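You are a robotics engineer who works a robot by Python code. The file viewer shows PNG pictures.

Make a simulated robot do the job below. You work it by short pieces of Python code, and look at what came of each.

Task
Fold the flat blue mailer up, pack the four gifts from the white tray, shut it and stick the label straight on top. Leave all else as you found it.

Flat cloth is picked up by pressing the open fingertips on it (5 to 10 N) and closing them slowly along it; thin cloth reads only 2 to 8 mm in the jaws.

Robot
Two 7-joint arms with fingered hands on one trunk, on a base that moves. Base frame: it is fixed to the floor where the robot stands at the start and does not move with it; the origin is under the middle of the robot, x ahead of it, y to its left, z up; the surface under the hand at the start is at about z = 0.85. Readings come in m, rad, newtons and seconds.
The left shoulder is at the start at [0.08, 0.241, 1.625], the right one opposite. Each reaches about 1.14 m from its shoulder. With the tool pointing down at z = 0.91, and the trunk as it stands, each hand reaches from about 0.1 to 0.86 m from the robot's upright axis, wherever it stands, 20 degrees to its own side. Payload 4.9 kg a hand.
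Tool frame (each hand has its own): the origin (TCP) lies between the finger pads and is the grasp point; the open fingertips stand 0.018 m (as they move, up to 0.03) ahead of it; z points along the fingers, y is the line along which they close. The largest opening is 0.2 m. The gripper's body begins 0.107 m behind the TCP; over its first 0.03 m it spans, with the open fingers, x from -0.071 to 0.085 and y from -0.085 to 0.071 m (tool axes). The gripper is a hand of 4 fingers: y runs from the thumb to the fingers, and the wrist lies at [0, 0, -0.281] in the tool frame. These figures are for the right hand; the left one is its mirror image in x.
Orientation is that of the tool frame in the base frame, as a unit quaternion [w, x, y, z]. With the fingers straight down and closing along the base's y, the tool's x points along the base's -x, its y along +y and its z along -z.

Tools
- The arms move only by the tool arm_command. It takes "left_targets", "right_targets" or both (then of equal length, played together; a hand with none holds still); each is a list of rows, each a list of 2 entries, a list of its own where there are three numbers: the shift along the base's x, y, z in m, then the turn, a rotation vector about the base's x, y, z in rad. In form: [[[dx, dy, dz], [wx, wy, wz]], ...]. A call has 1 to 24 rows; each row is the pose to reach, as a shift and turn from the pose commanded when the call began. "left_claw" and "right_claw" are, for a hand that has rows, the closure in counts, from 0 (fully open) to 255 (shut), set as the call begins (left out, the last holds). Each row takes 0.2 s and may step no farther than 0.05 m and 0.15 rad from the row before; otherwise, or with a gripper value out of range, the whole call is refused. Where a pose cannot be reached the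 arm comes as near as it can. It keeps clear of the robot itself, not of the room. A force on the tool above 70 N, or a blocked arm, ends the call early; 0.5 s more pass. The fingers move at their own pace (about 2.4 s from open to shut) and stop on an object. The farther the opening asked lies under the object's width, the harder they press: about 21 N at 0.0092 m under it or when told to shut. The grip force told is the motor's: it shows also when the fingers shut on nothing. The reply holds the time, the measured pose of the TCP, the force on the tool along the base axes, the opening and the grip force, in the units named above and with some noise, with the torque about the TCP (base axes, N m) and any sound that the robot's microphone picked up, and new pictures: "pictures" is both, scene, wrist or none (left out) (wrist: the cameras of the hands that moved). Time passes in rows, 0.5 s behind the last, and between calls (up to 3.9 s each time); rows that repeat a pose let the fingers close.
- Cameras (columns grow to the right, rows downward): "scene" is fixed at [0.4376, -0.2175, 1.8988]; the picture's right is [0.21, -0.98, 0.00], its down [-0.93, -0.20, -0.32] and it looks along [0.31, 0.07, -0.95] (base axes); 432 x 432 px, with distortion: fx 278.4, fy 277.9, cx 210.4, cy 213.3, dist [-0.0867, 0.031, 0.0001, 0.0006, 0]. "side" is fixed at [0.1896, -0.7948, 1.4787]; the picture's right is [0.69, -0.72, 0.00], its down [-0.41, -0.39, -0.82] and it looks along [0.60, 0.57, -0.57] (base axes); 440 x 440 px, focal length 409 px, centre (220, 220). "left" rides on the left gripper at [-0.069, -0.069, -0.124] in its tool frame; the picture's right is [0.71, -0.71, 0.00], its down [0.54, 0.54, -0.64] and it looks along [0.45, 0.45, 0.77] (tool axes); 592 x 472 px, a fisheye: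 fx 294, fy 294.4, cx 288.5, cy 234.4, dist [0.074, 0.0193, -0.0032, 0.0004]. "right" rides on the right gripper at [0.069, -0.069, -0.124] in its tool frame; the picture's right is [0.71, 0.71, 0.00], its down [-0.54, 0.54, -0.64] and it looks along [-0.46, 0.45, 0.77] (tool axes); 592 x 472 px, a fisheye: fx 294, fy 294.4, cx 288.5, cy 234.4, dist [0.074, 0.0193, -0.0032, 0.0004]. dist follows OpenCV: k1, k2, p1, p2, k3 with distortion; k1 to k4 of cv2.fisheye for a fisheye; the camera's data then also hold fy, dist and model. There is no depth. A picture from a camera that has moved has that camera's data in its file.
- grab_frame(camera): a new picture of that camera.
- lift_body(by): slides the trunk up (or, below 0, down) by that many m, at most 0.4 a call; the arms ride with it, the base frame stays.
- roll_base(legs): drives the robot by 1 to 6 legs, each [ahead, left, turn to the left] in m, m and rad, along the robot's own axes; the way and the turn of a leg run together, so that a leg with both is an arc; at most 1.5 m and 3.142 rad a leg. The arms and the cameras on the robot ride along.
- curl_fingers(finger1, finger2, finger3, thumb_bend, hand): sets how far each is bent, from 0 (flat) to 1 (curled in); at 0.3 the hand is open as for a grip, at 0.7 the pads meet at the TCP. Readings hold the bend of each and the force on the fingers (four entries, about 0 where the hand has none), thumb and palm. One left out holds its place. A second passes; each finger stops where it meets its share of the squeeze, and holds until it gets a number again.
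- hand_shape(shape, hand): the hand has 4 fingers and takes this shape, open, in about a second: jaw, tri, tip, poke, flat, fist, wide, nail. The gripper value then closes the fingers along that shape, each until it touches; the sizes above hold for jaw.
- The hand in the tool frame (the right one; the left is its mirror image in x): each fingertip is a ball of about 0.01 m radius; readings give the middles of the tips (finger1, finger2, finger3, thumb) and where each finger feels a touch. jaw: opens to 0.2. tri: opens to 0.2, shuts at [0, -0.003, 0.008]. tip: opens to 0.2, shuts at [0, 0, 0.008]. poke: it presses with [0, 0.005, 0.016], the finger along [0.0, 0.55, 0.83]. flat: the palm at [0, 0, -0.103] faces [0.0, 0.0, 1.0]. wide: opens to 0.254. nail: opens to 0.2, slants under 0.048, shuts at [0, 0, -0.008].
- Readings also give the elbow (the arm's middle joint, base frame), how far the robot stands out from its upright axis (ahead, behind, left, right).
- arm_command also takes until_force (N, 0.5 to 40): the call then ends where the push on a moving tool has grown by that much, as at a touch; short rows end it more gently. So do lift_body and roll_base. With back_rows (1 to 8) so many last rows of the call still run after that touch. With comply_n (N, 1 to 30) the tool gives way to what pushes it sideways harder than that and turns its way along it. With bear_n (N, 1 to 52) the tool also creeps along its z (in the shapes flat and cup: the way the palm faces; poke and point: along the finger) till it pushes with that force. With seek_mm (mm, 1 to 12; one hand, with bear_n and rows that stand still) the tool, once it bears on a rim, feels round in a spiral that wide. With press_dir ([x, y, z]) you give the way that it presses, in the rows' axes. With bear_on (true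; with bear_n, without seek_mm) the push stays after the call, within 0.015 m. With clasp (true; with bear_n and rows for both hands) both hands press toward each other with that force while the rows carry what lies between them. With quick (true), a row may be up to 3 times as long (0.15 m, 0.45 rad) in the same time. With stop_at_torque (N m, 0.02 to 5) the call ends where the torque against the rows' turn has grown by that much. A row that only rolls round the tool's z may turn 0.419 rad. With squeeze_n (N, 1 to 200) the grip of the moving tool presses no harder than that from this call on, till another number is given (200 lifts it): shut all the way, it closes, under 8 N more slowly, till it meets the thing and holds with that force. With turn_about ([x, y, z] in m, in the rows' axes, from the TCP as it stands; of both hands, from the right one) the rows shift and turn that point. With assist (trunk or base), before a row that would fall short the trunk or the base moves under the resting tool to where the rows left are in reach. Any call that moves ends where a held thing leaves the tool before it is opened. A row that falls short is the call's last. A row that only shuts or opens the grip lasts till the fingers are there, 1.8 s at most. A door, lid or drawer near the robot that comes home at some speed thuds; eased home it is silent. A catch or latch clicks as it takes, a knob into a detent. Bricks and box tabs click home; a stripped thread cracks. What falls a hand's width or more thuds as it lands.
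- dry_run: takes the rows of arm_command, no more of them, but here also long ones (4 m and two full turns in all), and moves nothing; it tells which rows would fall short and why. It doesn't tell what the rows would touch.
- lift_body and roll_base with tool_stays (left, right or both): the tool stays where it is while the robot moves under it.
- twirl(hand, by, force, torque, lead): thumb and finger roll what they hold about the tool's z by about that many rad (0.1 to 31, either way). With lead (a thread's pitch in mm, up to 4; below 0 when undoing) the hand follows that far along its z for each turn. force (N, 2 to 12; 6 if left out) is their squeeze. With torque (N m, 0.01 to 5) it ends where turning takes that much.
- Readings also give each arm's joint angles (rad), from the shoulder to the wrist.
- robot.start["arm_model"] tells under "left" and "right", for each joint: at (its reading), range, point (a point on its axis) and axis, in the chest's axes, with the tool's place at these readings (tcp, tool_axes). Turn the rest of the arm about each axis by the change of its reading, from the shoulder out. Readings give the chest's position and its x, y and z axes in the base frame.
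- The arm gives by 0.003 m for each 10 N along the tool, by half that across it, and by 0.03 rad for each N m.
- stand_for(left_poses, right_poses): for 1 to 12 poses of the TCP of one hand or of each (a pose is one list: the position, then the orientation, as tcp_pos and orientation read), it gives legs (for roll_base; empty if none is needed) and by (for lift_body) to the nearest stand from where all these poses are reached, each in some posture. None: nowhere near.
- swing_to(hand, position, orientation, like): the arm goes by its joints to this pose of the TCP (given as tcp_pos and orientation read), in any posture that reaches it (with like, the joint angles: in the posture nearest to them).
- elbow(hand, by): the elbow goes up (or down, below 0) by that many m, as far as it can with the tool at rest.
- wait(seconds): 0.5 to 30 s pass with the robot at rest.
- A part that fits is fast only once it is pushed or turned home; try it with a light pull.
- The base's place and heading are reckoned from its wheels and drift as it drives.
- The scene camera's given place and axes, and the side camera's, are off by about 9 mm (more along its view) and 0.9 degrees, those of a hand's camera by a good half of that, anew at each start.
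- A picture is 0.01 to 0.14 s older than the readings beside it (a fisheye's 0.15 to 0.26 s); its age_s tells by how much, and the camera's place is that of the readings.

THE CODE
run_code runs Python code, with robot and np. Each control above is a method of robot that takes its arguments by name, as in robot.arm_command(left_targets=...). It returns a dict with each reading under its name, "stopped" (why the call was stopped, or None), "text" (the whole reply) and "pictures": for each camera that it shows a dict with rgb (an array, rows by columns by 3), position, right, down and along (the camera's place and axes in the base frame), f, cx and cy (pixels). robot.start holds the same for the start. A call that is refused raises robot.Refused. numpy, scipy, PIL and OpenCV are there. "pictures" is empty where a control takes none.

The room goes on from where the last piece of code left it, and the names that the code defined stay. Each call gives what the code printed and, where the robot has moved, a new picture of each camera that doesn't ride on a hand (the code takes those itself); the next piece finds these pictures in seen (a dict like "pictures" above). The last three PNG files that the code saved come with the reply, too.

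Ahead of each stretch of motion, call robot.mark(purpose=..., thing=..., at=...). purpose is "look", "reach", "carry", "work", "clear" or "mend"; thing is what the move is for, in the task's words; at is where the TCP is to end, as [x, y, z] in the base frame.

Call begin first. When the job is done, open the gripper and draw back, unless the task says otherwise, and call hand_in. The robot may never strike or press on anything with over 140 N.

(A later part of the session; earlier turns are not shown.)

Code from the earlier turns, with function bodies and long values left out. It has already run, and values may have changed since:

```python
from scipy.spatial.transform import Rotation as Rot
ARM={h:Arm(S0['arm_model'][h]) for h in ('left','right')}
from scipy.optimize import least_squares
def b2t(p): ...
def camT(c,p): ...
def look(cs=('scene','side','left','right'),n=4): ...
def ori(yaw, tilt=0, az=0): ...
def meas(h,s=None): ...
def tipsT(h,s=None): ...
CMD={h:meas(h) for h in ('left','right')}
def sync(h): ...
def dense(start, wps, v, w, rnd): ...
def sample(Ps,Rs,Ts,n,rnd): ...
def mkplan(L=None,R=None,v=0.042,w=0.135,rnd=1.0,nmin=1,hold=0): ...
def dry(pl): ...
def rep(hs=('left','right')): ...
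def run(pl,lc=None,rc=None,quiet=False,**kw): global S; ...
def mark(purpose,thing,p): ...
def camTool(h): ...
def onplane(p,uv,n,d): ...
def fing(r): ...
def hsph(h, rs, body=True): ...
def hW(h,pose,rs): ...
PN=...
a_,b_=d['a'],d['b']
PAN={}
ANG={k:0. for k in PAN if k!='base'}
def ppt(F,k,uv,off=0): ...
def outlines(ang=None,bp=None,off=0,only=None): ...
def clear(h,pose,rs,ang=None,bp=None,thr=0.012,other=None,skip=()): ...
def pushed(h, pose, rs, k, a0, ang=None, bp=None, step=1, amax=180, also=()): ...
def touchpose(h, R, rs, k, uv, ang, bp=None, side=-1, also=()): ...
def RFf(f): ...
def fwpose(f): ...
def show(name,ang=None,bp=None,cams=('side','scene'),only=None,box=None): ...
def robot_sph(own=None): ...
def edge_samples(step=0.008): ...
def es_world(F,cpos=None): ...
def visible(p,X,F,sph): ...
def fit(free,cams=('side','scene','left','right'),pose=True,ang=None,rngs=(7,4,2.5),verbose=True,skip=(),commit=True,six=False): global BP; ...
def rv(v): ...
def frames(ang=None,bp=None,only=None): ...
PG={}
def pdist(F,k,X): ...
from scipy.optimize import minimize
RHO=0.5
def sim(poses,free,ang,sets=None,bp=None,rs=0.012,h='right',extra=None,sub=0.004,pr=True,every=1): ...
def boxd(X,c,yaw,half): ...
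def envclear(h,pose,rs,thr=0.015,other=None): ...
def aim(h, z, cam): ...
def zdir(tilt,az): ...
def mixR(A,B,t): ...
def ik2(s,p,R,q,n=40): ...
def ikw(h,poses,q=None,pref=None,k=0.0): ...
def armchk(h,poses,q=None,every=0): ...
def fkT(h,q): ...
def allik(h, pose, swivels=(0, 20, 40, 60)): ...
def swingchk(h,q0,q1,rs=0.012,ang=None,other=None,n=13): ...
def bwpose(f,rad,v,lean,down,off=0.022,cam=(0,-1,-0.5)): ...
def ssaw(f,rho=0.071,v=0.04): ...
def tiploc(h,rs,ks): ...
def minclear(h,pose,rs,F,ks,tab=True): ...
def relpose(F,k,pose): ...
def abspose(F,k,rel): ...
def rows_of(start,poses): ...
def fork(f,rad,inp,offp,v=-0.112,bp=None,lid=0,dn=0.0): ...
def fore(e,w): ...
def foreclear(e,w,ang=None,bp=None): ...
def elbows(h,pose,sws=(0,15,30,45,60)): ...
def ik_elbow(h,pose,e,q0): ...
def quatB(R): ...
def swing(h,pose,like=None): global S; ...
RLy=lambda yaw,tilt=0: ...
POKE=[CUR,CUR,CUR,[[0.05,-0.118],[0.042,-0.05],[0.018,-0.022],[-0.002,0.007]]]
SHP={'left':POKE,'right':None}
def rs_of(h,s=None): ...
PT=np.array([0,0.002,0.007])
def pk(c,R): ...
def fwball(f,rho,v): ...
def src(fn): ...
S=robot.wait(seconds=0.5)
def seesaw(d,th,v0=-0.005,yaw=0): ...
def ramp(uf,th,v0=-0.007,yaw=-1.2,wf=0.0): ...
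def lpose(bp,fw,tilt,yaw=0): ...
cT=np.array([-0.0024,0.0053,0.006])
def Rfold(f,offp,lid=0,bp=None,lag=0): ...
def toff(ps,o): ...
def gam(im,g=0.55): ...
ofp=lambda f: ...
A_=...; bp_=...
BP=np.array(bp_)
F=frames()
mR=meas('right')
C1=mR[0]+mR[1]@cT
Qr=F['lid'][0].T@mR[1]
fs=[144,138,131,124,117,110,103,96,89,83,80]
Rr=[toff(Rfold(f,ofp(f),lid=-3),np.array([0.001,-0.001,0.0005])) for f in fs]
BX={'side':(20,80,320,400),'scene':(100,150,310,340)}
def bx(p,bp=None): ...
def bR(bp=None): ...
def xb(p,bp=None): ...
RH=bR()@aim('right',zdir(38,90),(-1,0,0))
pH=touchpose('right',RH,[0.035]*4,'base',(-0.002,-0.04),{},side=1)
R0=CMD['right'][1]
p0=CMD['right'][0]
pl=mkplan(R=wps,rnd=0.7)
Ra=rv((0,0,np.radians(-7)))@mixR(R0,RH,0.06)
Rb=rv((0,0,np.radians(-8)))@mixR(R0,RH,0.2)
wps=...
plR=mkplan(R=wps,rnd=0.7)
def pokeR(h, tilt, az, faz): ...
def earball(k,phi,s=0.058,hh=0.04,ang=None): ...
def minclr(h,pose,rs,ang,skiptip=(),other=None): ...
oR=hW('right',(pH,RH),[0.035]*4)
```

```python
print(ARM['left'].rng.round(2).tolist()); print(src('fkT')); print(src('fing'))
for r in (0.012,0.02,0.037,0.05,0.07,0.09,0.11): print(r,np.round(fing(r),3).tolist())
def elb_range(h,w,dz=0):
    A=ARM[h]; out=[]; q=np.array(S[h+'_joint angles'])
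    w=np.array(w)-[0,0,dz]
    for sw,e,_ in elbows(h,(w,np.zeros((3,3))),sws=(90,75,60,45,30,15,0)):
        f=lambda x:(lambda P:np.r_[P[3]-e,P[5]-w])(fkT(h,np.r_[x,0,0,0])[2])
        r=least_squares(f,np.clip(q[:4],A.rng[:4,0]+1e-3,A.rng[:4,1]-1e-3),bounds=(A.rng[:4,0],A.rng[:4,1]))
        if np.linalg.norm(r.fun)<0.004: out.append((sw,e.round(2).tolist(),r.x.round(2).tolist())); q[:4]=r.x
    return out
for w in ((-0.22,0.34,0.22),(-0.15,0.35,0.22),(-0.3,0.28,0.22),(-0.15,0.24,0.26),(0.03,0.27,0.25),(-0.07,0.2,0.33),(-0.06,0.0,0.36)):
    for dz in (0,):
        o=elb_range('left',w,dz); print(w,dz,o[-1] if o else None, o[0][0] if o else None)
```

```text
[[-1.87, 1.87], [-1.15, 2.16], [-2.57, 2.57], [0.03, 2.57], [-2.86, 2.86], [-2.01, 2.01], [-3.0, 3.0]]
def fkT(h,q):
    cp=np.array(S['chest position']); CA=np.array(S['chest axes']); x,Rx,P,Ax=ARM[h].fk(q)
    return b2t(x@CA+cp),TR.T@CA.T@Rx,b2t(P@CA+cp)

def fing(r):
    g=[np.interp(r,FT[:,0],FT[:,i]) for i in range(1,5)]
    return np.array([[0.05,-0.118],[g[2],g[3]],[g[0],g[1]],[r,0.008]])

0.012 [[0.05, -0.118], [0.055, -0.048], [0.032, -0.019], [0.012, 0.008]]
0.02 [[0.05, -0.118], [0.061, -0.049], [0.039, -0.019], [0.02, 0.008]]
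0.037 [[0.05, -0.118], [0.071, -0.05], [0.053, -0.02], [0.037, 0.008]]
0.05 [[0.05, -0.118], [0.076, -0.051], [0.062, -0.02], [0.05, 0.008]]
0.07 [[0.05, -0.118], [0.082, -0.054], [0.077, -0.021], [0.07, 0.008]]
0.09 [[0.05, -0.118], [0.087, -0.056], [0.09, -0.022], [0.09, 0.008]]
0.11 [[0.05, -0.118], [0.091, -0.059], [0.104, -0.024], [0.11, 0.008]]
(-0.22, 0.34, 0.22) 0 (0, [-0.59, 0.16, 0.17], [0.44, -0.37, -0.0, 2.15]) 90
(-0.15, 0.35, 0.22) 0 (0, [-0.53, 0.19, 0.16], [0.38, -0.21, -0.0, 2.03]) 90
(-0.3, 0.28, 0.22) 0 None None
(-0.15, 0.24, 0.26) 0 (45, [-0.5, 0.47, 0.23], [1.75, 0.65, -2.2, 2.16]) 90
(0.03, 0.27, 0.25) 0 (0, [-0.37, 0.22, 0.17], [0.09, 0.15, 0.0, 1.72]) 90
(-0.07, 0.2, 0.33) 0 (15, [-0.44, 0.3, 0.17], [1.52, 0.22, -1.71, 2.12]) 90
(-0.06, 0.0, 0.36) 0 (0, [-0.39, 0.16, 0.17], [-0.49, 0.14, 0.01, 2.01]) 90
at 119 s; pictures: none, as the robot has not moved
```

```python
def Lo(tilt,az=-90,bp=None): return bR(bp)@aim('left',zdir(tilt,az),(-1,0,0))
def Ro(tilt,az=90,bp=None): return bR(bp)@aim('right',zdir(tilt,az),(-1,0,0))
def earpose(h,k,phi,R,s,hh,rs,ang=None):
    sg=-1 if k[0]=='f' else 1; sv=1 if k[2]=='L' else -1
    return (touchpose(h,R,rs,k,(sg*(b_+hh),sv*(0.1273+s)),{**(ang or {}),k:phi}),R)
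def contact(h,pose,rs,k,ang):
    L=hW(h,pose,rs); F=frames(ang); dd=pdist(F,k,L[:,:3])-L[:,3]; i=dd.argmin(); c=F[k][0].T@(L[i,:3]-F[k][1]); return PN[int(L[i,4])],round(abs(c[0])-b_,3),round(abs(c[1])-0.1273,3)
r2=[0.02]*4
for k,sched in (('feL',[(-7,20,-70),(20,20,-70),(45,25,-75),(70,30,-80),(90,30,-85),(115,30,-90),(138,30,-95)]),('beL',[(-3,45,-95),(20,45,-95),(45,42,-92),(70,38,-90),(90,34,-90),(115,30,-85),(138,30,-85)])):
    P=[]
    for phi,tl,az in sched:
        A_={'feL':75} if k=='beL' else {}
        ps=earpose('left',k,phi,Lo(tl,az),0.048,0.042,r2,A_); P.append(ps)
        print(k,phi,xb(ps[0]).round(3),contact('left',ps,r2,k,{**A_,k:phi}),clear('left',ps,r2,{**A_,k:phi},thr=0.012,other=oR,skip=(k,)))
    globals()['P_'+k]=P
pl=mkplan(L=P_feL+[toff(P_feL[4],bR()@[0.02,0.04,0.01]),toff(P_beL[0],bR()@[-0.03,0.06,0.01])]+P_beL)
o=armchk('left',pl['left'],every=2)
```

```text
feL -7 [-0.14   0.172  0.043] ('f3 mid', np.float64(0.064), np.float64(0.086)) {}
feL 20 [-0.118  0.191  0.046] ('f2 mid', np.float64(0.084), np.float64(0.043)) {}
feL 45 [-0.085  0.195  0.051] ('f2 tip', np.float64(0.077), np.float64(0.06)) {}
feL 70 [-0.055  0.177  0.055] ('f2 tip', np.float64(0.07), np.float64(0.07)) {}
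feL 90 [-0.041  0.157  0.057] ('f1 tip', np.float64(0.051), np.float64(0.035)) {}
feL 115 [-0.032  0.139  0.059] ('f1 tip', np.float64(0.075), np.float64(0.035)) {}
feL 138 [-0.031  0.118  0.059] ('f1 tip', np.float64(0.076), np.float64(0.043)) {}
beL -3 [0.147 0.178 0.033] ('f1 mid', np.float64(0.081), np.float64(0.049)) {'lfL': (5, 'f1 prox'), 'table': (5, 'f3 tip')}
beL 20 [0.119 0.194 0.041] ('f1 tip', np.float64(0.074), np.float64(0.061)) {}
beL 45 [0.087 0.194 0.05 ] ('f1 tip', np.float64(0.073), np.float64(0.072)) {'lfL': (9, 'f2 prox')}
beL 70 [0.059 0.177 0.057] ('f1 tip', np.float64(0.066), np.float64(0.075)) {'lfL': (-4, 'f2 prox')}
beL 90 [0.047 0.157 0.061] ('f2 tip', np.float64(0.053), np.float64(0.036)) {'lfL': (10, 'f2 prox')}
beL 115 [0.039 0.137 0.064] ('f2 tip', np.float64(0.053), np.float64(0.042)) {}
beL 138 [0.04  0.116 0.063] ('f2 tip', np.float64(0.078), np.float64(0.046)) {'feL': (11, 'th mid')}
left forearm-trunk 0.339 ik err 0.0002 last q [ 0.87  1.06 -1.96  2.    1.   -0.95  0.6 ] elbow [-0.21  0.48  0.37] max|v| 0.55 min elbow w 0.32
   [ 1.07  1.05 -2.24  2.42  0.61 -1.49  0.77] [-0.28  0.53  0.36] [-0.22  0.12  0.34] 0.0
   [ 1.1   0.93 -2.28  2.39  0.52 -1.37  0.83] [-0.3   0.51  0.32] [-0.24  0.1   0.31] 0.0
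   [ 1.17  0.97 -2.23  2.32  0.64 -1.15  0.73] [-0.32  0.53  0.33] [-0.2   0.13  0.31] 0.0
   [ 1.05  0.97 -2.07  2.16  0.91 -1.04  0.58] [-0.27  0.51  0.34] [-0.12  0.12  0.3 ] 0.0002
   [ 1.11  1.02 -2.07  2.16  0.97 -1.    0.51] [-0.29  0.53  0.35] [-0.11  0.16  0.31] 0.0
   [ 1.16  1.08 -2.05  2.01  1.26 -0.84  0.2 ] [-0.3   0.55  0.38] [-0.06  0.23  0.28] 0.0
   [ 1.11  1.03 -1.94  1.73  1.63 -0.85 -0.21] [-0.28  0.53  0.36] [0.02 0.28 0.25] 0.0
   [ 1.01  1.   -1.89  1.65  1.65 -0.84 -0.23] [-0.26  0.51  0.35] [0.05 0.25 0.24] 0.0
   [ 1.04  1.08 -2.    1.9   1.35 -0.79  0.17] [-0.26  0.53  0.38] [-0.02  0.21  0.27] 0.0
   [ 0.87  1.06 -1.96  2.    1.   -0.95  0.6 ] [-0.21  0.48  0.37] [-0.05  0.11  0.31] 0.0
at 119 s; pictures: none, as the robot has not moved
```

```python
SCH={'feL':[(-8,22,-55,0.045,0.04),(15,24,-58,0.048,0.04),(40,27,-68,0.05,0.036),(65,30,-82,0.053,0.032),(90,33,-98,0.056,0.03),(113,34,-112,0.06,0.028),(135,35,-128,0.062,0.028)],
     'beL':[(-3,47,-98,0.048,0.048),(20,47,-98,0.05,0.042),(42,46,-94,0.052,0.036),(65,44,-86,0.054,0.03),(90,40,-76,0.056,0.026),(113,37,-64,0.06,0.024),(135,35,-52,0.062,0.024)]}
for k,sched in SCH.items():
    P=[]
    for phi,tl,az,s_,hh in sched:
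        A_={'feL':72} if k=='beL' else {}
        ps=earpose('left',k,phi,Lo(tl,az),s_,hh,r2,A_); P.append(ps)
        print(k,phi,xb(ps[0]).round(3),contact('left',ps,r2,k,{**A_,k:phi}),clear('left',ps,r2,{**A_,k:phi},thr=0.012,other=oR,skip=(k,)))
    globals()['P_'+k]=P
pl=mkplan(L=P_feL+[toff(P_feL[4],bR()@[0.02,0.04,0.01]),toff(P_beL[0],bR()@[-0.03,0.06,0.01])]+P_beL)
o=armchk('left',pl['left'],every=3)
```

```text
feL -8 [-0.14   0.168  0.041] ('f3 mid', np.float64(0.065), np.float64(0.083)) {}
feL 15 [-0.118  0.188  0.044] ('f2 tip', np.float64(0.077), np.float64(0.041)) {}
feL 40 [-0.089  0.196  0.044] ('f2 tip', np.float64(0.073), np.float64(0.06)) {}
feL 65 [-0.054  0.185  0.045] ('f2 tip', np.float64(0.067), np.float64(0.077)) {}
feL 90 [-0.03   0.157  0.046] ('f2 tip', np.float64(0.035), np.float64(0.071)) {}
feL 113 [-0.019  0.133  0.046] ('f1 tip', np.float64(0.04), np.float64(0.053)) {}
feL 135 [-0.02   0.107  0.045] ('f1 tip', np.float64(0.041), np.float64(0.061)) {}
beL -3 [0.142 0.179 0.04 ] ('f1 tip', np.float64(0.081), np.float64(0.049)) {'lfL': (4, 'f1 prox'), 'table': (12, 'f3 tip')}
beL 20 [0.117 0.195 0.041] ('f1 tip', np.float64(0.075), np.float64(0.065)) {}
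beL 42 [0.086 0.197 0.043] ('f1 tip', np.float64(0.068), np.float64(0.077)) {}
beL 65 [0.055 0.183 0.046] ('f1 tip', np.float64(0.047), np.float64(0.076)) {'lfL': (9, 'f2 prox')}
beL 90 [0.033 0.158 0.047] ('f1 tip', np.float64(0.029), np.float64(0.071)) {'feL': (6, 'f1 mid')}
beL 113 [0.023 0.132 0.048] ('f2 tip', np.float64(0.038), np.float64(0.054)) {'feL': (-4, 'th tip')}
beL 135 [0.024 0.107 0.048] ('f2 tip', np.float64(0.038), np.float64(0.062)) {'feL': (-11, 'th mid')}
left forearm-trunk 0.316 ik err 0.0002 last q [ 1.04  0.78 -2.08  2.14  0.37 -1.13  0.75] elbow [-0.3   0.46  0.27] max|v| 0.55 min elbow w 0.27
   [ 1.07  1.05 -2.26  2.43  0.57 -1.5   0.79] [-0.28  0.53  0.36] [-0.23  0.12  0.33] 0.0
   [ 1.14  0.93 -2.35  2.39  0.39 -1.28  0.88] [-0.32  0.51  0.31] [-0.25  0.1   0.3 ] 0.0001
   [ 1.02  1.09 -2.12  2.1   1.07 -0.88  0.51] [-0.25  0.53  0.38] [-0.1   0.15  0.28] 0.0
   [ 0.85  1.11 -2.    1.91  1.45 -0.96  0.29] [-0.2   0.49  0.39] [-0.02  0.13  0.28] 0.0
   [ 1.11  1.13 -2.05  1.92  1.49 -0.8   0.04] [-0.28  0.55  0.4 ] [-0.03  0.24  0.27] 0.0
   [ 1.02  1.02 -1.89  1.61  1.78 -0.87 -0.33] [-0.25  0.51  0.36] [0.06 0.27 0.24] 0.0
   [ 1.11  1.07 -2.09  1.94  1.26 -0.65  0.19] [-0.28  0.54  0.37] [-0.05  0.22  0.25] 0.0
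   [ 1.04  0.78 -2.08  2.14  0.37 -1.13  0.75] [-0.3   0.46  0.27] [-0.15  0.07  0.28] 0.0
at 119 s; pictures: none, as the robot has not moved
```

```python
sync('left')
Lpre=toff(P_feL[0],bR()@[-0.008,0.002,0.002])
wL=[(bx((-0.145,0.25,0.055)),mixR(CMD['left'][1],Lpre[1],0.5)),Lpre]
pl=mkplan(L=wL,R=wps,rnd=0.7)
print([clear('left',ps,r2,thr=0.006) for ps in pl['left']]); armchk('left',pl['left']); dry(pl)
mark('reach','blue mailer base: hold it down',pH)
run(pl,rc=191)
V=look(n=2)
fit(['fw','bw','lid','beL','feL'],six=False,rngs=(7,4,2.5))
show('now.png',cams=('side','scene','right','left'),box=BX)
```

```text
[{}, {}, {}, {}, {}, {}, {}, {}, {}, {}, {}, {}, {}, {}]
left forearm-trunk 0.291 ik err 0.0001 last q [ 1.1   0.86 -2.39  2.41  0.3  -1.4   0.94] elbow [-0.32  0.49  0.29] max|v| 0.54 min elbow w 0.29
14 rows: every row is in reach
left fingertips at the last pose, as now bent (base frame): [[0.491, 0.08, 0.886], [0.518, 0.075, 0.891], [0.526, 0.099, 0.883], [0.5, 0.105, 0.877]]
right fingertips at the last pose, as now bent (base frame): [[0.582, -0.14, 0.89], [0.599, -0.147, 0.892], [0.595, -0.159, 0.882], [0.579, -0.151, 0.882]]
L p [-0.2109 -0.0045  0.0426] z [ 0.25 -0.28 -0.93] F [ 0.4 -0.2  0.8] w 0.0191 g 0.0 ff [0.0, 0.1, 0.0, 0.0, 0.0, 0.1] q [1.1, 0.87, -2.4, 2.42, 0.29, -1.4, 0.94]
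R p [-0.0423 -0.1945  0.0387] z [-0.08  0.61 -0.79] F [-0.1 -0.8  0.7] w 0.0504 g 0.0 ff [0.0, 0.2, 0.0, 0.1, 0.0, 0.1] q [1.52, 0.54, -1.72, 1.88, 1.19, -1.58, -0.49]
t 122.4 stopped: None ["left joints allow a turn about the tool's z of: [4.887, -2.443]", "right joints allow a turn about the tool's z of: [3.665, -2.618]"]
BP [-0.0435 -0.1554  6.7075] {'fw': (82.4, 152), 'bw': (64.6, 39), 'lid': (16.3, 31), 'beL': (-1.0, 40), 'feL': (-10.4, 68)} n [266, 347, 77, 148] med 0.90
at 122 s; pictures: scene, side, now.png
```

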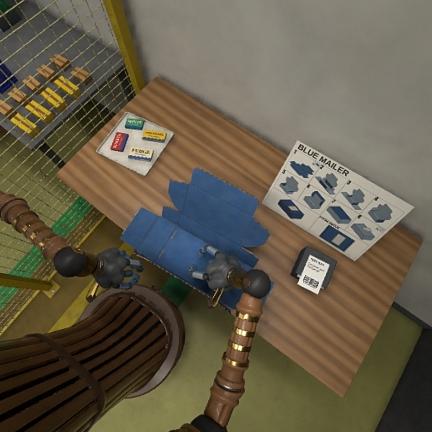

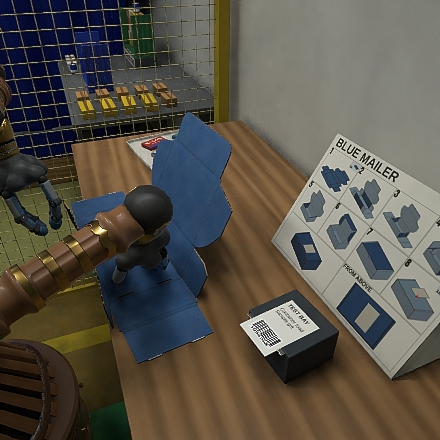

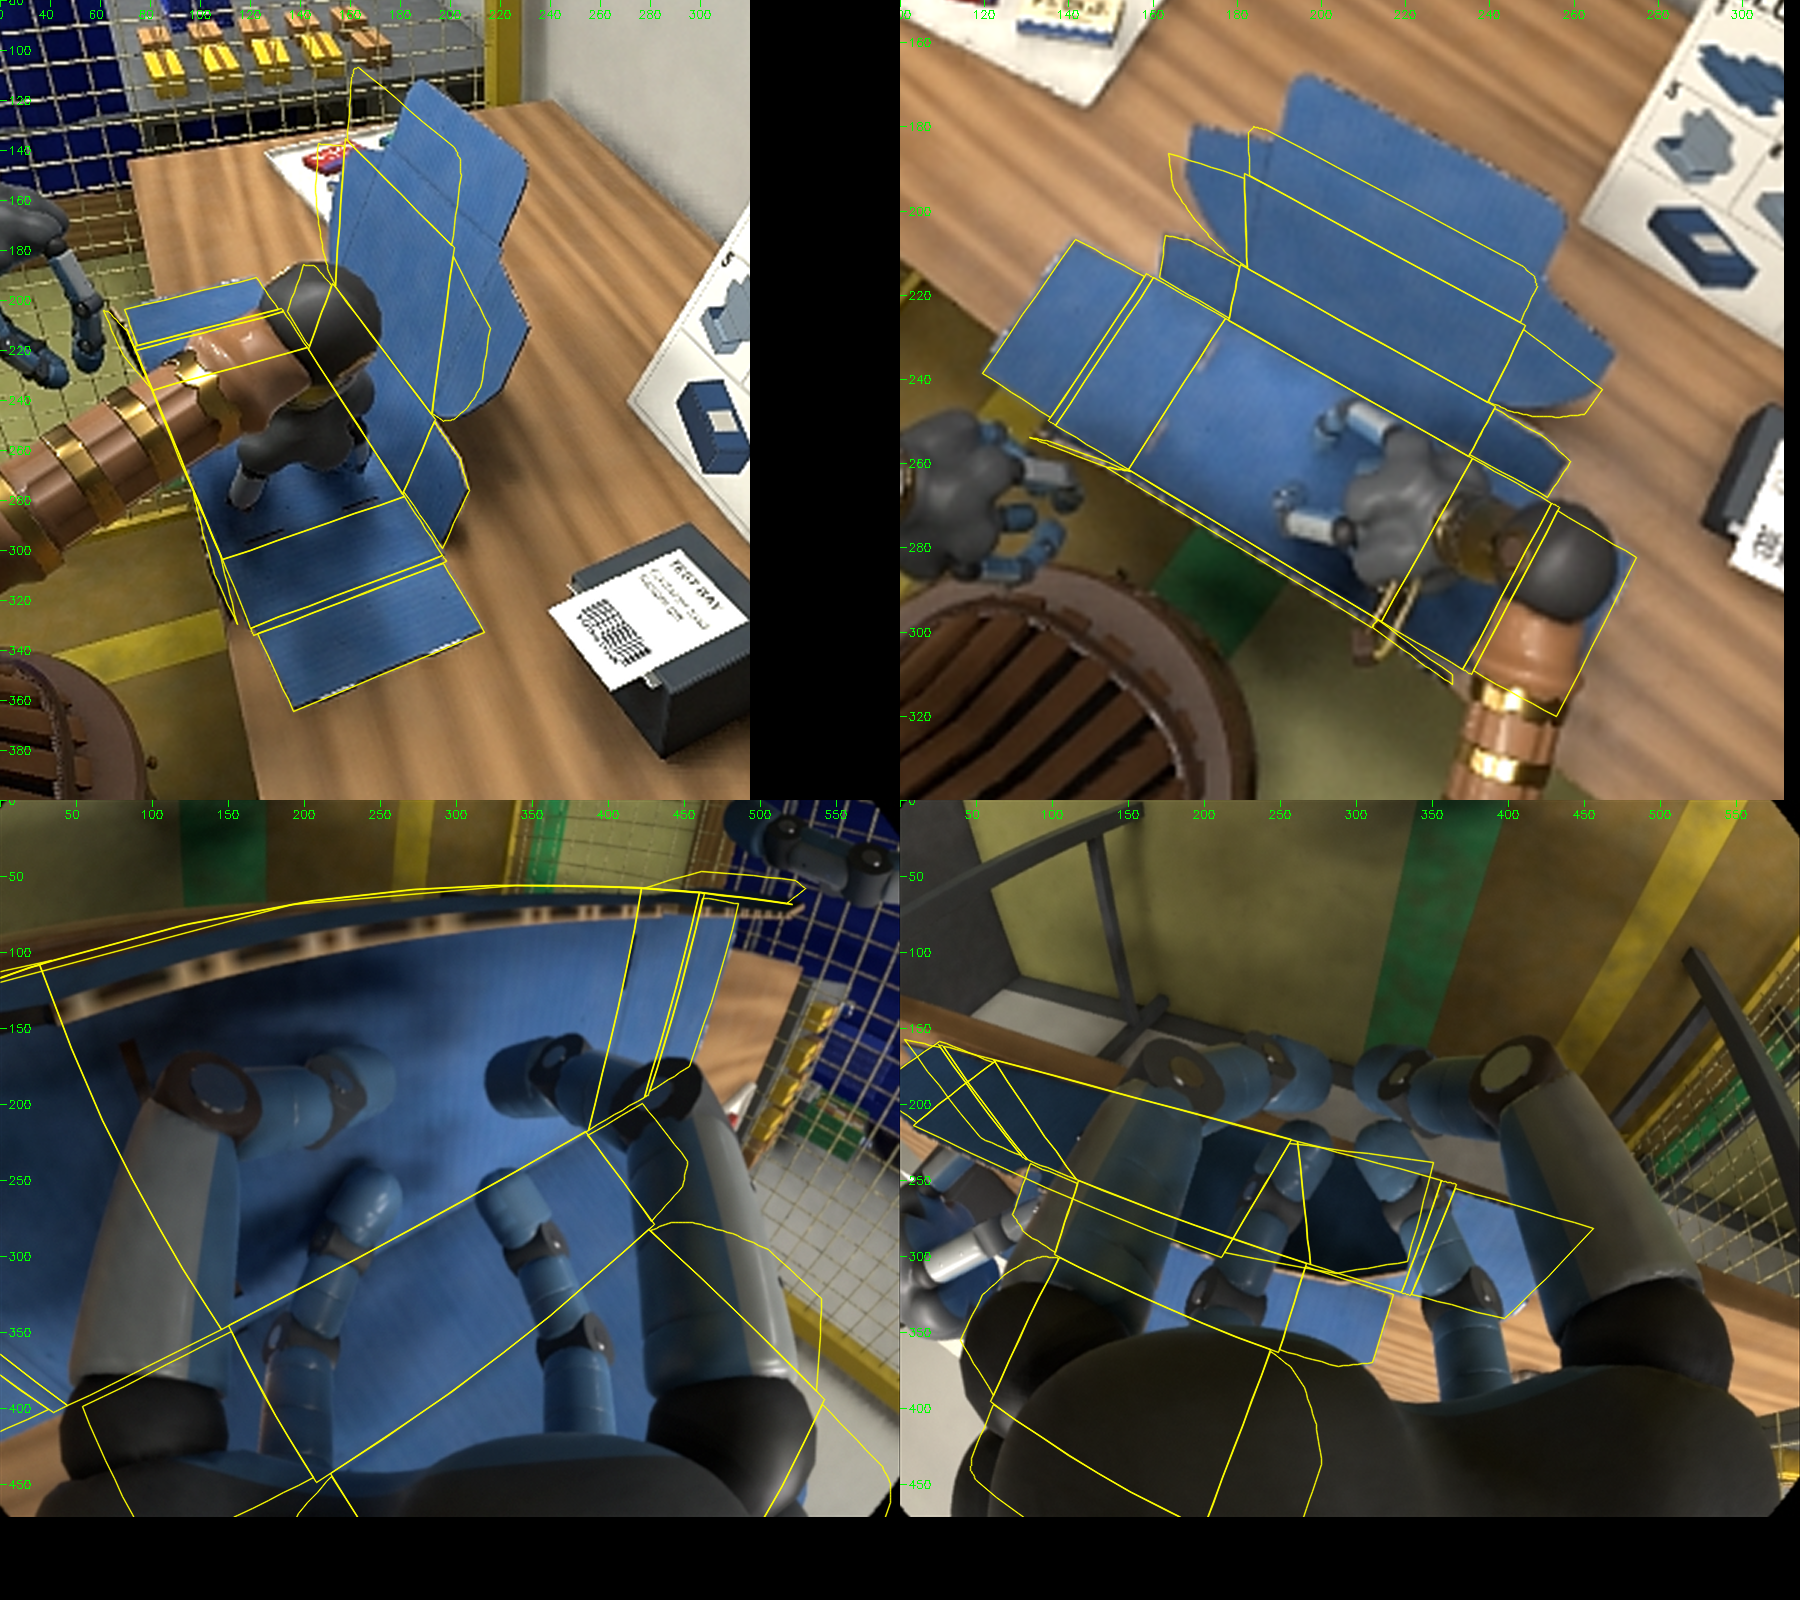

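```python
ANG.update(bw=64,lid=0,feL=-7,fw=83)
fit(['fw','bw','lid','tk','beL','feL','beR','lfL','lfR'],cams=('side','scene','left'),six=False,rngs=(7,4,2.5))
show('now.png',cams=('side','scene'),box=BX)
```

```text
BP [-0.0444 -0.1554  6.8876] {'fw': (82.1, 94), 'bw': (64.0, 25), 'lid': (0.6, 28), 'tk': (0.5, 119), 'beL': (-2.8, 41), 'feL': (-7.2, 42), 'beR': (-0.5, 54), 'lfL': (-0.3, 70), 'lfR': (-1.1, 66)} n [351, 414, 75] med 0.67
at 122 s; pictures: now.png
```

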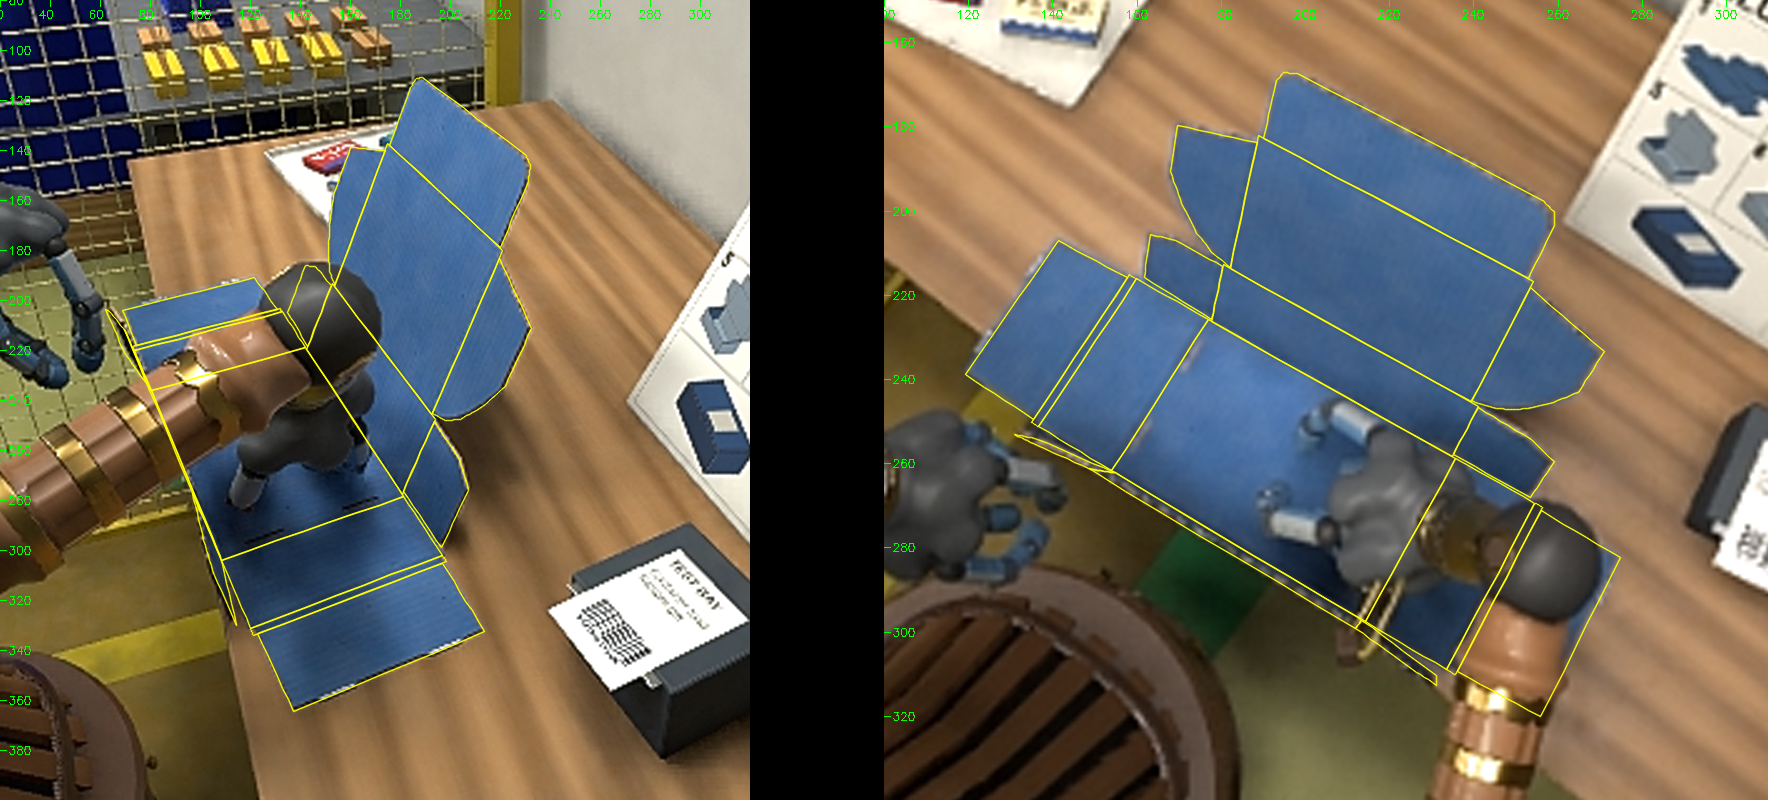

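```python
CLEN={'fw':.255,'bw':.255,'lid':.24,'tk':.23,'feL':.075,'feR':.075,'beL':.075,'beR':.075,'lfL':.152,'lfR':.152,'soL':.164,'soR':.164,'ssL':.164,'ssR':.164,'siL':.157,'siR':.157}
def kids(k): return [k]+[j for c in PAN if PAN[c][0]==k for j in kids(c)]
def edgepts(k,step=0.013):
    P=np.array(PAN[k][3],float); out=[]
    for a,b in zip(P,np.roll(P,-1,0)):
        n=max(1,int(np.linalg.norm(b-a)/step)); out+=[a+(b-a)*t for t in np.arange(n)/n]
    return np.array(out)
def sim2(h,poses,free,rest,virgin=(),ang=None,bp=None,rs=0.02,pairs=(),extra=None,sub=0.004,every=1,pr=True):
    # frictionless; rest: unloaded angles; poses may carry finger radii as third entry
    ang={**ANG,**(ang or {})}; inv=list({j for k in free for j in kids(k)}); need=set(inv)|{b for a,b,_ in pairs}|{a for a,b,_ in pairs}
    for _ in range(4): need|={PAN[k][0] for k in need if PAN[k][0]}
    x=np.array([ang[k] for k in free],float); kk=np.array([0.0055*CLEN[k]/.255 for k in free])*np.pi/180
    st=np.array([ang[k]-40 if k in virgin else rest.get(k,ang[k]) for k in free],float); lo=np.array([ang[k] if k in virgin else -60 for k in free],float); out=[]
    EP={a:(edgepts(a) if pts is None else np.array(pts)) for a,b,pts in pairs}
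    for i in range(1,len(poses)):
        (p0,R0),(p1,R1)=poses[i-1][:2],poses[i][:2]; dr=Rot.from_matrix(R1@R0.T).as_rotvec(); p0=np.array(p0);p1=np.array(p1)
        ra,rb=[np.array(q[2] if len(q)>2 else rs,float)*np.ones(4) for q in (poses[i-1],poses[i])]
        n=max(1,int(np.ceil((np.linalg.norm(p1-p0)+0.06*np.linalg.norm(dr)+np.abs(rb-ra).max())/sub)))
        for t in np.arange(1,n+1)/n:
            L=hW(h,(p0+t*(p1-p0),rv(dr*t)@R0),list(ra+(rb-ra)*t)); nh=len(L)
            if extra is not None: L=np.r_[L,extra]
            F=frames({**ang,**dict(zip(free,x))},bp,need); near={k:np.where(pdist(F,k,L[:,:3])-L[:,3]<0.015)[0] for k in inv}
            def E(x,det=False):
                F=frames({**ang,**dict(zip(free,x))},bp,need); dd=x-st; cl_=np.clip(dd,-18,56)
                e=(kk*(0.5*cl_*cl_+cl_*(dd-cl_))).sum(); who={}
                for k in inv:
                    R,tt=F[k]; e+=RHO*9.81*PG[k][3]*(R[2,:2]@PG[k][4]+tt[2])
                    P3=PG[k][0]@R[:,:2].T+tt; zz=np.minimum(P3[:,2]-0.0015,0); e+=1500*(zz*zz).sum()
                    ii=near[k]
                    if len(ii):
                        pen=np.minimum(pdist(F,k,L[ii,:3])-L[ii,3],0); e+=1500*(pen*pen).sum()
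                        if det and pen.min()<0:
                            j=ii[pen.argmin()]; c=F[k][0].T@(L[j,:3]-F[k][1]); who[k]=(('' if j<nh else 'other ')+PN[int(L[j,4])],round(float(-3000*pen.sum()),1),np.abs(c[:2]).round(3).tolist())
                for a,b,_ in pairs:
                    X=EP[a]@F[a][0][:,:2].T+F[a][1]; Lc=(X-F[b][1])@F[b][0]; poly=PG[b][0]
                    ins=(Lc[:,:2]>poly.min(0)-0.001).all(1)&(Lc[:,:2]<poly.max(0)+0.001).all(1)&(Lc[:,2]>-0.008)
                    pen=np.minimum(Lc[:,2]-0.0025,0)*ins; e+=1500*(pen*pen).sum()
                    if det and pen.min()<0: who[a+'>'+b]=round(float(-3000*pen.sum()),1)
                return who if det else e
            x=minimize(lambda y:E(y*57.3),x/57.3,method='L-BFGS-B',bounds=[(max(l,a-7)/57.3,(a+7)/57.3) for a,l in zip(x,lo)],options=dict(maxiter=30,ftol=1e-9,eps=1e-6)).x*57.3
            st=np.clip(st,x-56,x+18); lo=np.where(st>lo,-60,lo)
        A={**ang,**dict(zip(free,x))}; out.append((A,dict(zip(free,st))))
        if pr and (i%every==0 or i==len(poses)-1): print(i,xb(p1,bp).round(3),{k:round(A[k]) for k in free},E(x,True))
    if pr: print('sets',{k:round(v) for k,v in out[-1][1].items()})
    return out
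ANG.update(lid=0,tk=0,lfL=0,lfR=0,beL=-2,beR=-1)
oR=hW('right',(pH,RH),[0.035]*4)
SCH={'feL':[(-8,22,-55,0.045,0.04,0),(15,24,-58,0.048,0.04,6),(40,27,-68,0.05,0.036,10),(65,30,-82,0.053,0.032,6),(90,33,-98,0.056,0.028,0),(113,34,-112,0.06,0.024,-3),(133,35,-128,0.062,0.022,-5)],
     'beL':[(-3,47,-105,0.048,0.058,0),(20,47,-102,0.05,0.045,12),(42,46,-96,0.052,0.035,13),(65,44,-86,0.054,0.026,8),(90,40,-76,0.056,0.018,0),(112,37,-66,0.06,0.016,-2),(131,35,-56,0.062,0.016,-4)]}
for k,sched in SCH.items():
    P=[]; wk=k[0]+'w'
    for phi,tl,az,s_,hh,dw in sched:
        A_={wk:ANG[wk]+dw,**({'feL':72} if k=='beL' else {})}
        ps=earpose('left',k,phi,Lo(tl,az),s_,hh,r2,A_); P.append(ps)
        print(k,phi,xb(ps[0]).round(3),contact('left',ps,r2,k,{**A_,k:phi}),clear('left',ps,r2,{**A_,k:phi},thr=0.012,other=oR,skip=(k,)))
    globals()['P_'+k]=P
    sim2('left',P+P[-2:2:-1],[wk,k],{'fw':82,'bw':68.5},virgin=(k,))
```

```text
feL -8 [-0.139  0.168  0.042] ('f3 mid', np.float64(0.065), np.float64(0.084)) {}
feL 15 [-0.109  0.186  0.048] ('f2 tip', np.float64(0.08), np.float64(0.04)) {}
feL 40 [-0.078  0.192  0.044] ('f2 tip', np.float64(0.077), np.float64(0.055)) {}
feL 65 [-0.049  0.183  0.042] ('f2 tip', np.float64(0.063), np.float64(0.07)) {'soL': (12, 'th tip')}
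feL 90 [-0.03   0.157  0.044] ('f2 tip', np.float64(0.033), np.float64(0.071)) {}
feL 113 [-0.02   0.133  0.044] ('f1 tip', np.float64(0.036), np.float64(0.053)) {}
feL 133 [-0.021  0.109  0.044] ('f1 tip', np.float64(0.036), np.float64(0.061)) {'base': (11, 'f3 tip')}
1 [-0.109  0.186  0.048] {'fw': 96, 'feL': -1} {'feL': ('f2 tip', 1.3, [0.16, 0.169])}
2 [-0.078  0.192  0.044] {'fw': 97, 'feL': 34} {'feL': ('f2 tip', 5.1, [0.161, 0.18])}
3 [-0.049  0.183  0.042] {'fw': 89, 'feL': 64} {'feL': ('f2 tip', 1.3, [0.146, 0.197])}
4 [-0.03   0.157  0.044] {'fw': 82, 'feL': 90} {'feL': ('f2 tip', 1.3, [0.114, 0.198])}
5 [-0.02   0.133  0.044] {'fw': 78, 'feL': 112} {'feL': ('f1 tip', 1.7, [0.117, 0.182])}
6 [-0.021  0.109  0.044] {'fw': 76, 'feL': 132} {'feL': ('f1 tip', 1.5, [0.116, 0.189])}
7 [-0.02   0.133  0.044] {'fw': 79, 'feL': 113} {'feL': ('f1 tip', 1.1, [0.118, 0.181])}
8 [-0.03   0.157  0.044] {'fw': 82, 'feL': 90} {'feL': ('f2 tip', 0.3, [0.114, 0.198])}
9 [-0.049  0.183  0.042] {'fw': 82, 'feL': 76} {}
sets {'fw': 82, 'feL': 76}
beL -3 [0.152 0.178 0.038] ('f1 tip', np.float64(0.086), np.float64(0.05)) {'lfL': (7, 'f1 prox'), 'table': (8, 'f3 tip')}
beL 20 [0.113 0.194 0.046] ('f1 tip', np.float64(0.073), np.float64(0.06)) {}
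beL 42 [0.083 0.196 0.043] ('f1 tip', np.float64(0.069), np.float64(0.076)) {}
beL 65 [0.055 0.183 0.043] ('f1 tip', np.float64(0.042), np.float64(0.077)) {}
beL 90 [0.038 0.158 0.048] ('f1 tip', np.float64(0.018), np.float64(0.072)) {'feL': (10, 'f1 mid')}
beL 112 [0.03  0.132 0.052] ('f2 tip', np.float64(0.032), np.float64(0.057)) {'feL': (2, 'th tip')}
beL 131 [0.033 0.109 0.053] ('f2 tip', np.float64(0.032), np.float64(0.064)) {'feL': (-11, 'th mid')}
1 [0.113 0.194 0.046] {'bw': 86, 'beL': 9} {'beL': ('f1 tip', 1.4, [0.155, 0.187])}
2 [0.083 0.196 0.043] {'bw': 80, 'beL': 40} {'beL': ('f1 tip', 1.4, [0.152, 0.202])}
3 [0.055 0.183 0.043] {'bw': 65, 'beL': 66} {'beL': ('f1 tip', 1.2, [0.115, 0.208])}
4 [0.038 0.158 0.048] {'bw': 62, 'beL': 90} {'beL': ('f1 tip', 1.3, [0.098, 0.2])}
5 [0.03  0.132 0.052] {'bw': 59, 'beL': 111} {'beL': ('f2 tip', 1.5, [0.111, 0.186])}
6 [0.033 0.109 0.053] {'bw': 57, 'beL': 130} {'beL': ('f2 tip', 1.4, [0.111, 0.193])}
7 [0.03  0.132 0.052] {'bw': 60, 'beL': 111} {'beL': ('f2 tip', 1.0, [0.112, 0.186])}
8 [0.038 0.158 0.048] {'bw': 62, 'beL': 90} {'beL': ('f1 tip', 0.4, [0.098, 0.199])}
9 [0.055 0.183 0.043] {'bw': 62, 'beL': 73} {}
sets {'bw': 68, 'beL': 74}
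at 122 s; pictures: none, as the robot has not moved
```

```python
def earpath(h,k,sched,O,rs,A0={}):
    wk=k[0]+'w'; return [earpose(h,k,phi,O(tl,az),s_,hh,rs,{wk:ANG[wk]+dw,**A0}) for phi,tl,az,s_,hh,dw in sched]
SF=[(-8,22,-55,0.043,0.04,0),(15,24,-58,0.046,0.04,6),(40,27,-68,0.047,0.036,10),(65,30,-82,0.049,0.032,6),(90,33,-98,0.053,0.028,0),(113,34,-112,0.058,0.024,-3),(133,35,-128,0.061,0.022,-5)]
SBk=[(-3,47,-105,0.046,0.058,0),(20,47,-102,0.047,0.045,12),(42,46,-96,0.047,0.035,13),(65,44,-86,0.048,0.026,8),(90,40,-76,0.052,0.018,0),(112,37,-66,0.058,0.016,-2),(132,35,-56,0.061,0.016,-4)]
PF=earpath('left','feL',SF,Lo,r2); PB=earpath('left','beL',SBk,Lo,r2,{'feL':72})
S=robot.arm_command(right_targets=[[[0,0,0],[0,0,0]]]*4,bear_n=18,bear_on=True,press_dir=[0,0,-1]); sync('right'); rep(('right',))
wL=[p+(0.016,) for p in PF]+[(PF[5][0]+bR()@[0.002,0.002,0],Lo(35,-118),0.025),(bx((-0.015,0.175,0.048)),Lo(38,-110),0.03),(bx((0.04,0.235,0.055)),Lo(44,-105)),(bx((0.12,0.25,0.052)),Lo(47,-105)),(bx((0.17,0.225,0.045)),None,0.03),(PB[0][0]+bR()@[0.012,0.003,0.002],None,0.025)]
pl=mkplan(L=wL,rnd=0.6)
for ps in pl['left'][-12:]: print(xb(ps[0]).round(3),clear('left',ps,r2,{'feL':74},thr=0.012),envclear('left',ps,r2,thr=0.01))
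armchk('left',pl['left']); dry(pl)
```

```text
R p [-0.0417 -0.1954  0.0345] z [-0.08  0.61 -0.79] F [-2.2 -0.7 17.2] w 0.0505 g 0.0 ff [0.0, 0.0, 3.7, 0.0, 13.7, 0.0] q [1.51, 0.54, -1.72, 1.87, 1.18, -1.58, -0.5]
t 123.7 stopped: None ["right joints allow a turn about the tool's z of: [3.665, -2.618]"]
[-0.022  0.123  0.044] {'base': (12, 'f3 tip'), 'feL': (-13, 'th tip'), 'soL': (12, 'f3 tip')} {}
[-0.022  0.117  0.044] {'base': (11, 'f3 tip'), 'feL': (-13, 'th tip')} {}
[-0.019  0.138  0.044] {'feL': (-9, 'f3 tip')} {}
[-0.014  0.167  0.047] {'feL': (-5, 'f1 tip')} {}
[0.005 0.197 0.051] {} {}
[0.034 0.226 0.054] {} {}
[0.07  0.241 0.054] {} {}
[0.11  0.247 0.052] {} {}
[0.14  0.24  0.049] {'beL': (11, 'f1 tip')} {}
[0.163 0.225 0.046] {} {}
[0.167 0.204 0.043] {} {}
[0.164 0.179 0.04 ] {'lfL': (0, 'f1 prox'), 'table': (10, 'f3 tip')} {}
left forearm-trunk 0.305 ik err 0.0001 last q [ 0.82  1.01 -1.77  1.38  1.88 -1.01 -0.44] elbow [-0.2   0.46  0.36] max|v| 0.55 min elbow w 0.30
22 rows: every row is in reach
left fingertips at the last pose, as now bent (base frame): [[0.79, -0.002, 0.895], [0.814, -0.014, 0.891], [0.821, 0.004, 0.871], [0.796, 0.016, 0.875]]
at 124 s; pictures: scene, side
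```

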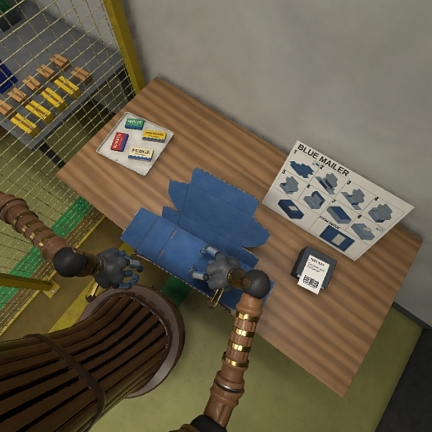

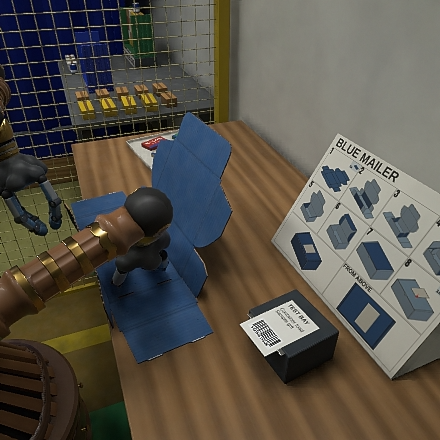

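```python
pl=mkplan(L=[p+(0.016,) for p in PF],rnd=0.6)
mark('work','blue mailer: fold the left front ear in',PF[-1][0])
run(pl); rep(('right',))
V=look(n=2)
A_,bp_=fit(['fw','feL','bw'],rngs=(7,4,2.5),commit=False,ang={'feL':130,'fw':77})
BX={'side':(20,80,320,400),'scene':(100,150,310,340)}
show('now.png',ang=A_,bp=bp_,cams=('side','scene','right','left'),box=BX)
```

```text
L p [-0.078  -0.0488  0.0455] z [-0.27 -0.51 -0.82] F [-4.   9.1  6.6] w 0.0193 g 0.0 ff [0.0, 9.8, 0.1, 0.0, 0.0, 0.0] q [0.76, 1.09, -1.96, 1.84, 1.53, -1.0, 0.25]
t 126.6 stopped: None ["left joints allow a turn about the tool's z of: [3.142, -2.793]"]
R p [-0.04   -0.1986  0.039 ] z [-0.1   0.6  -0.79] F [ 7.4 -7.8 12.1] w 0.0507 g 0.1 ff [8.7, 0.0, 0.1, 0.0, 12.1, 0.0] q [1.49, 0.55, -1.69, 1.87, 1.2, -1.6, -0.48]
t 126.6 stopped: None ["left joints allow a turn about the tool's z of: [3.142, -2.793]"]
BP [-0.041  -0.1518  7.134 ] {'fw': (74.0, 86), 'feL': (122.8, 27), 'bw': (64.1, 14)} n [150, 108, 49, 59] med 1.40
at 127 s; pictures: scene, side, now.png
```

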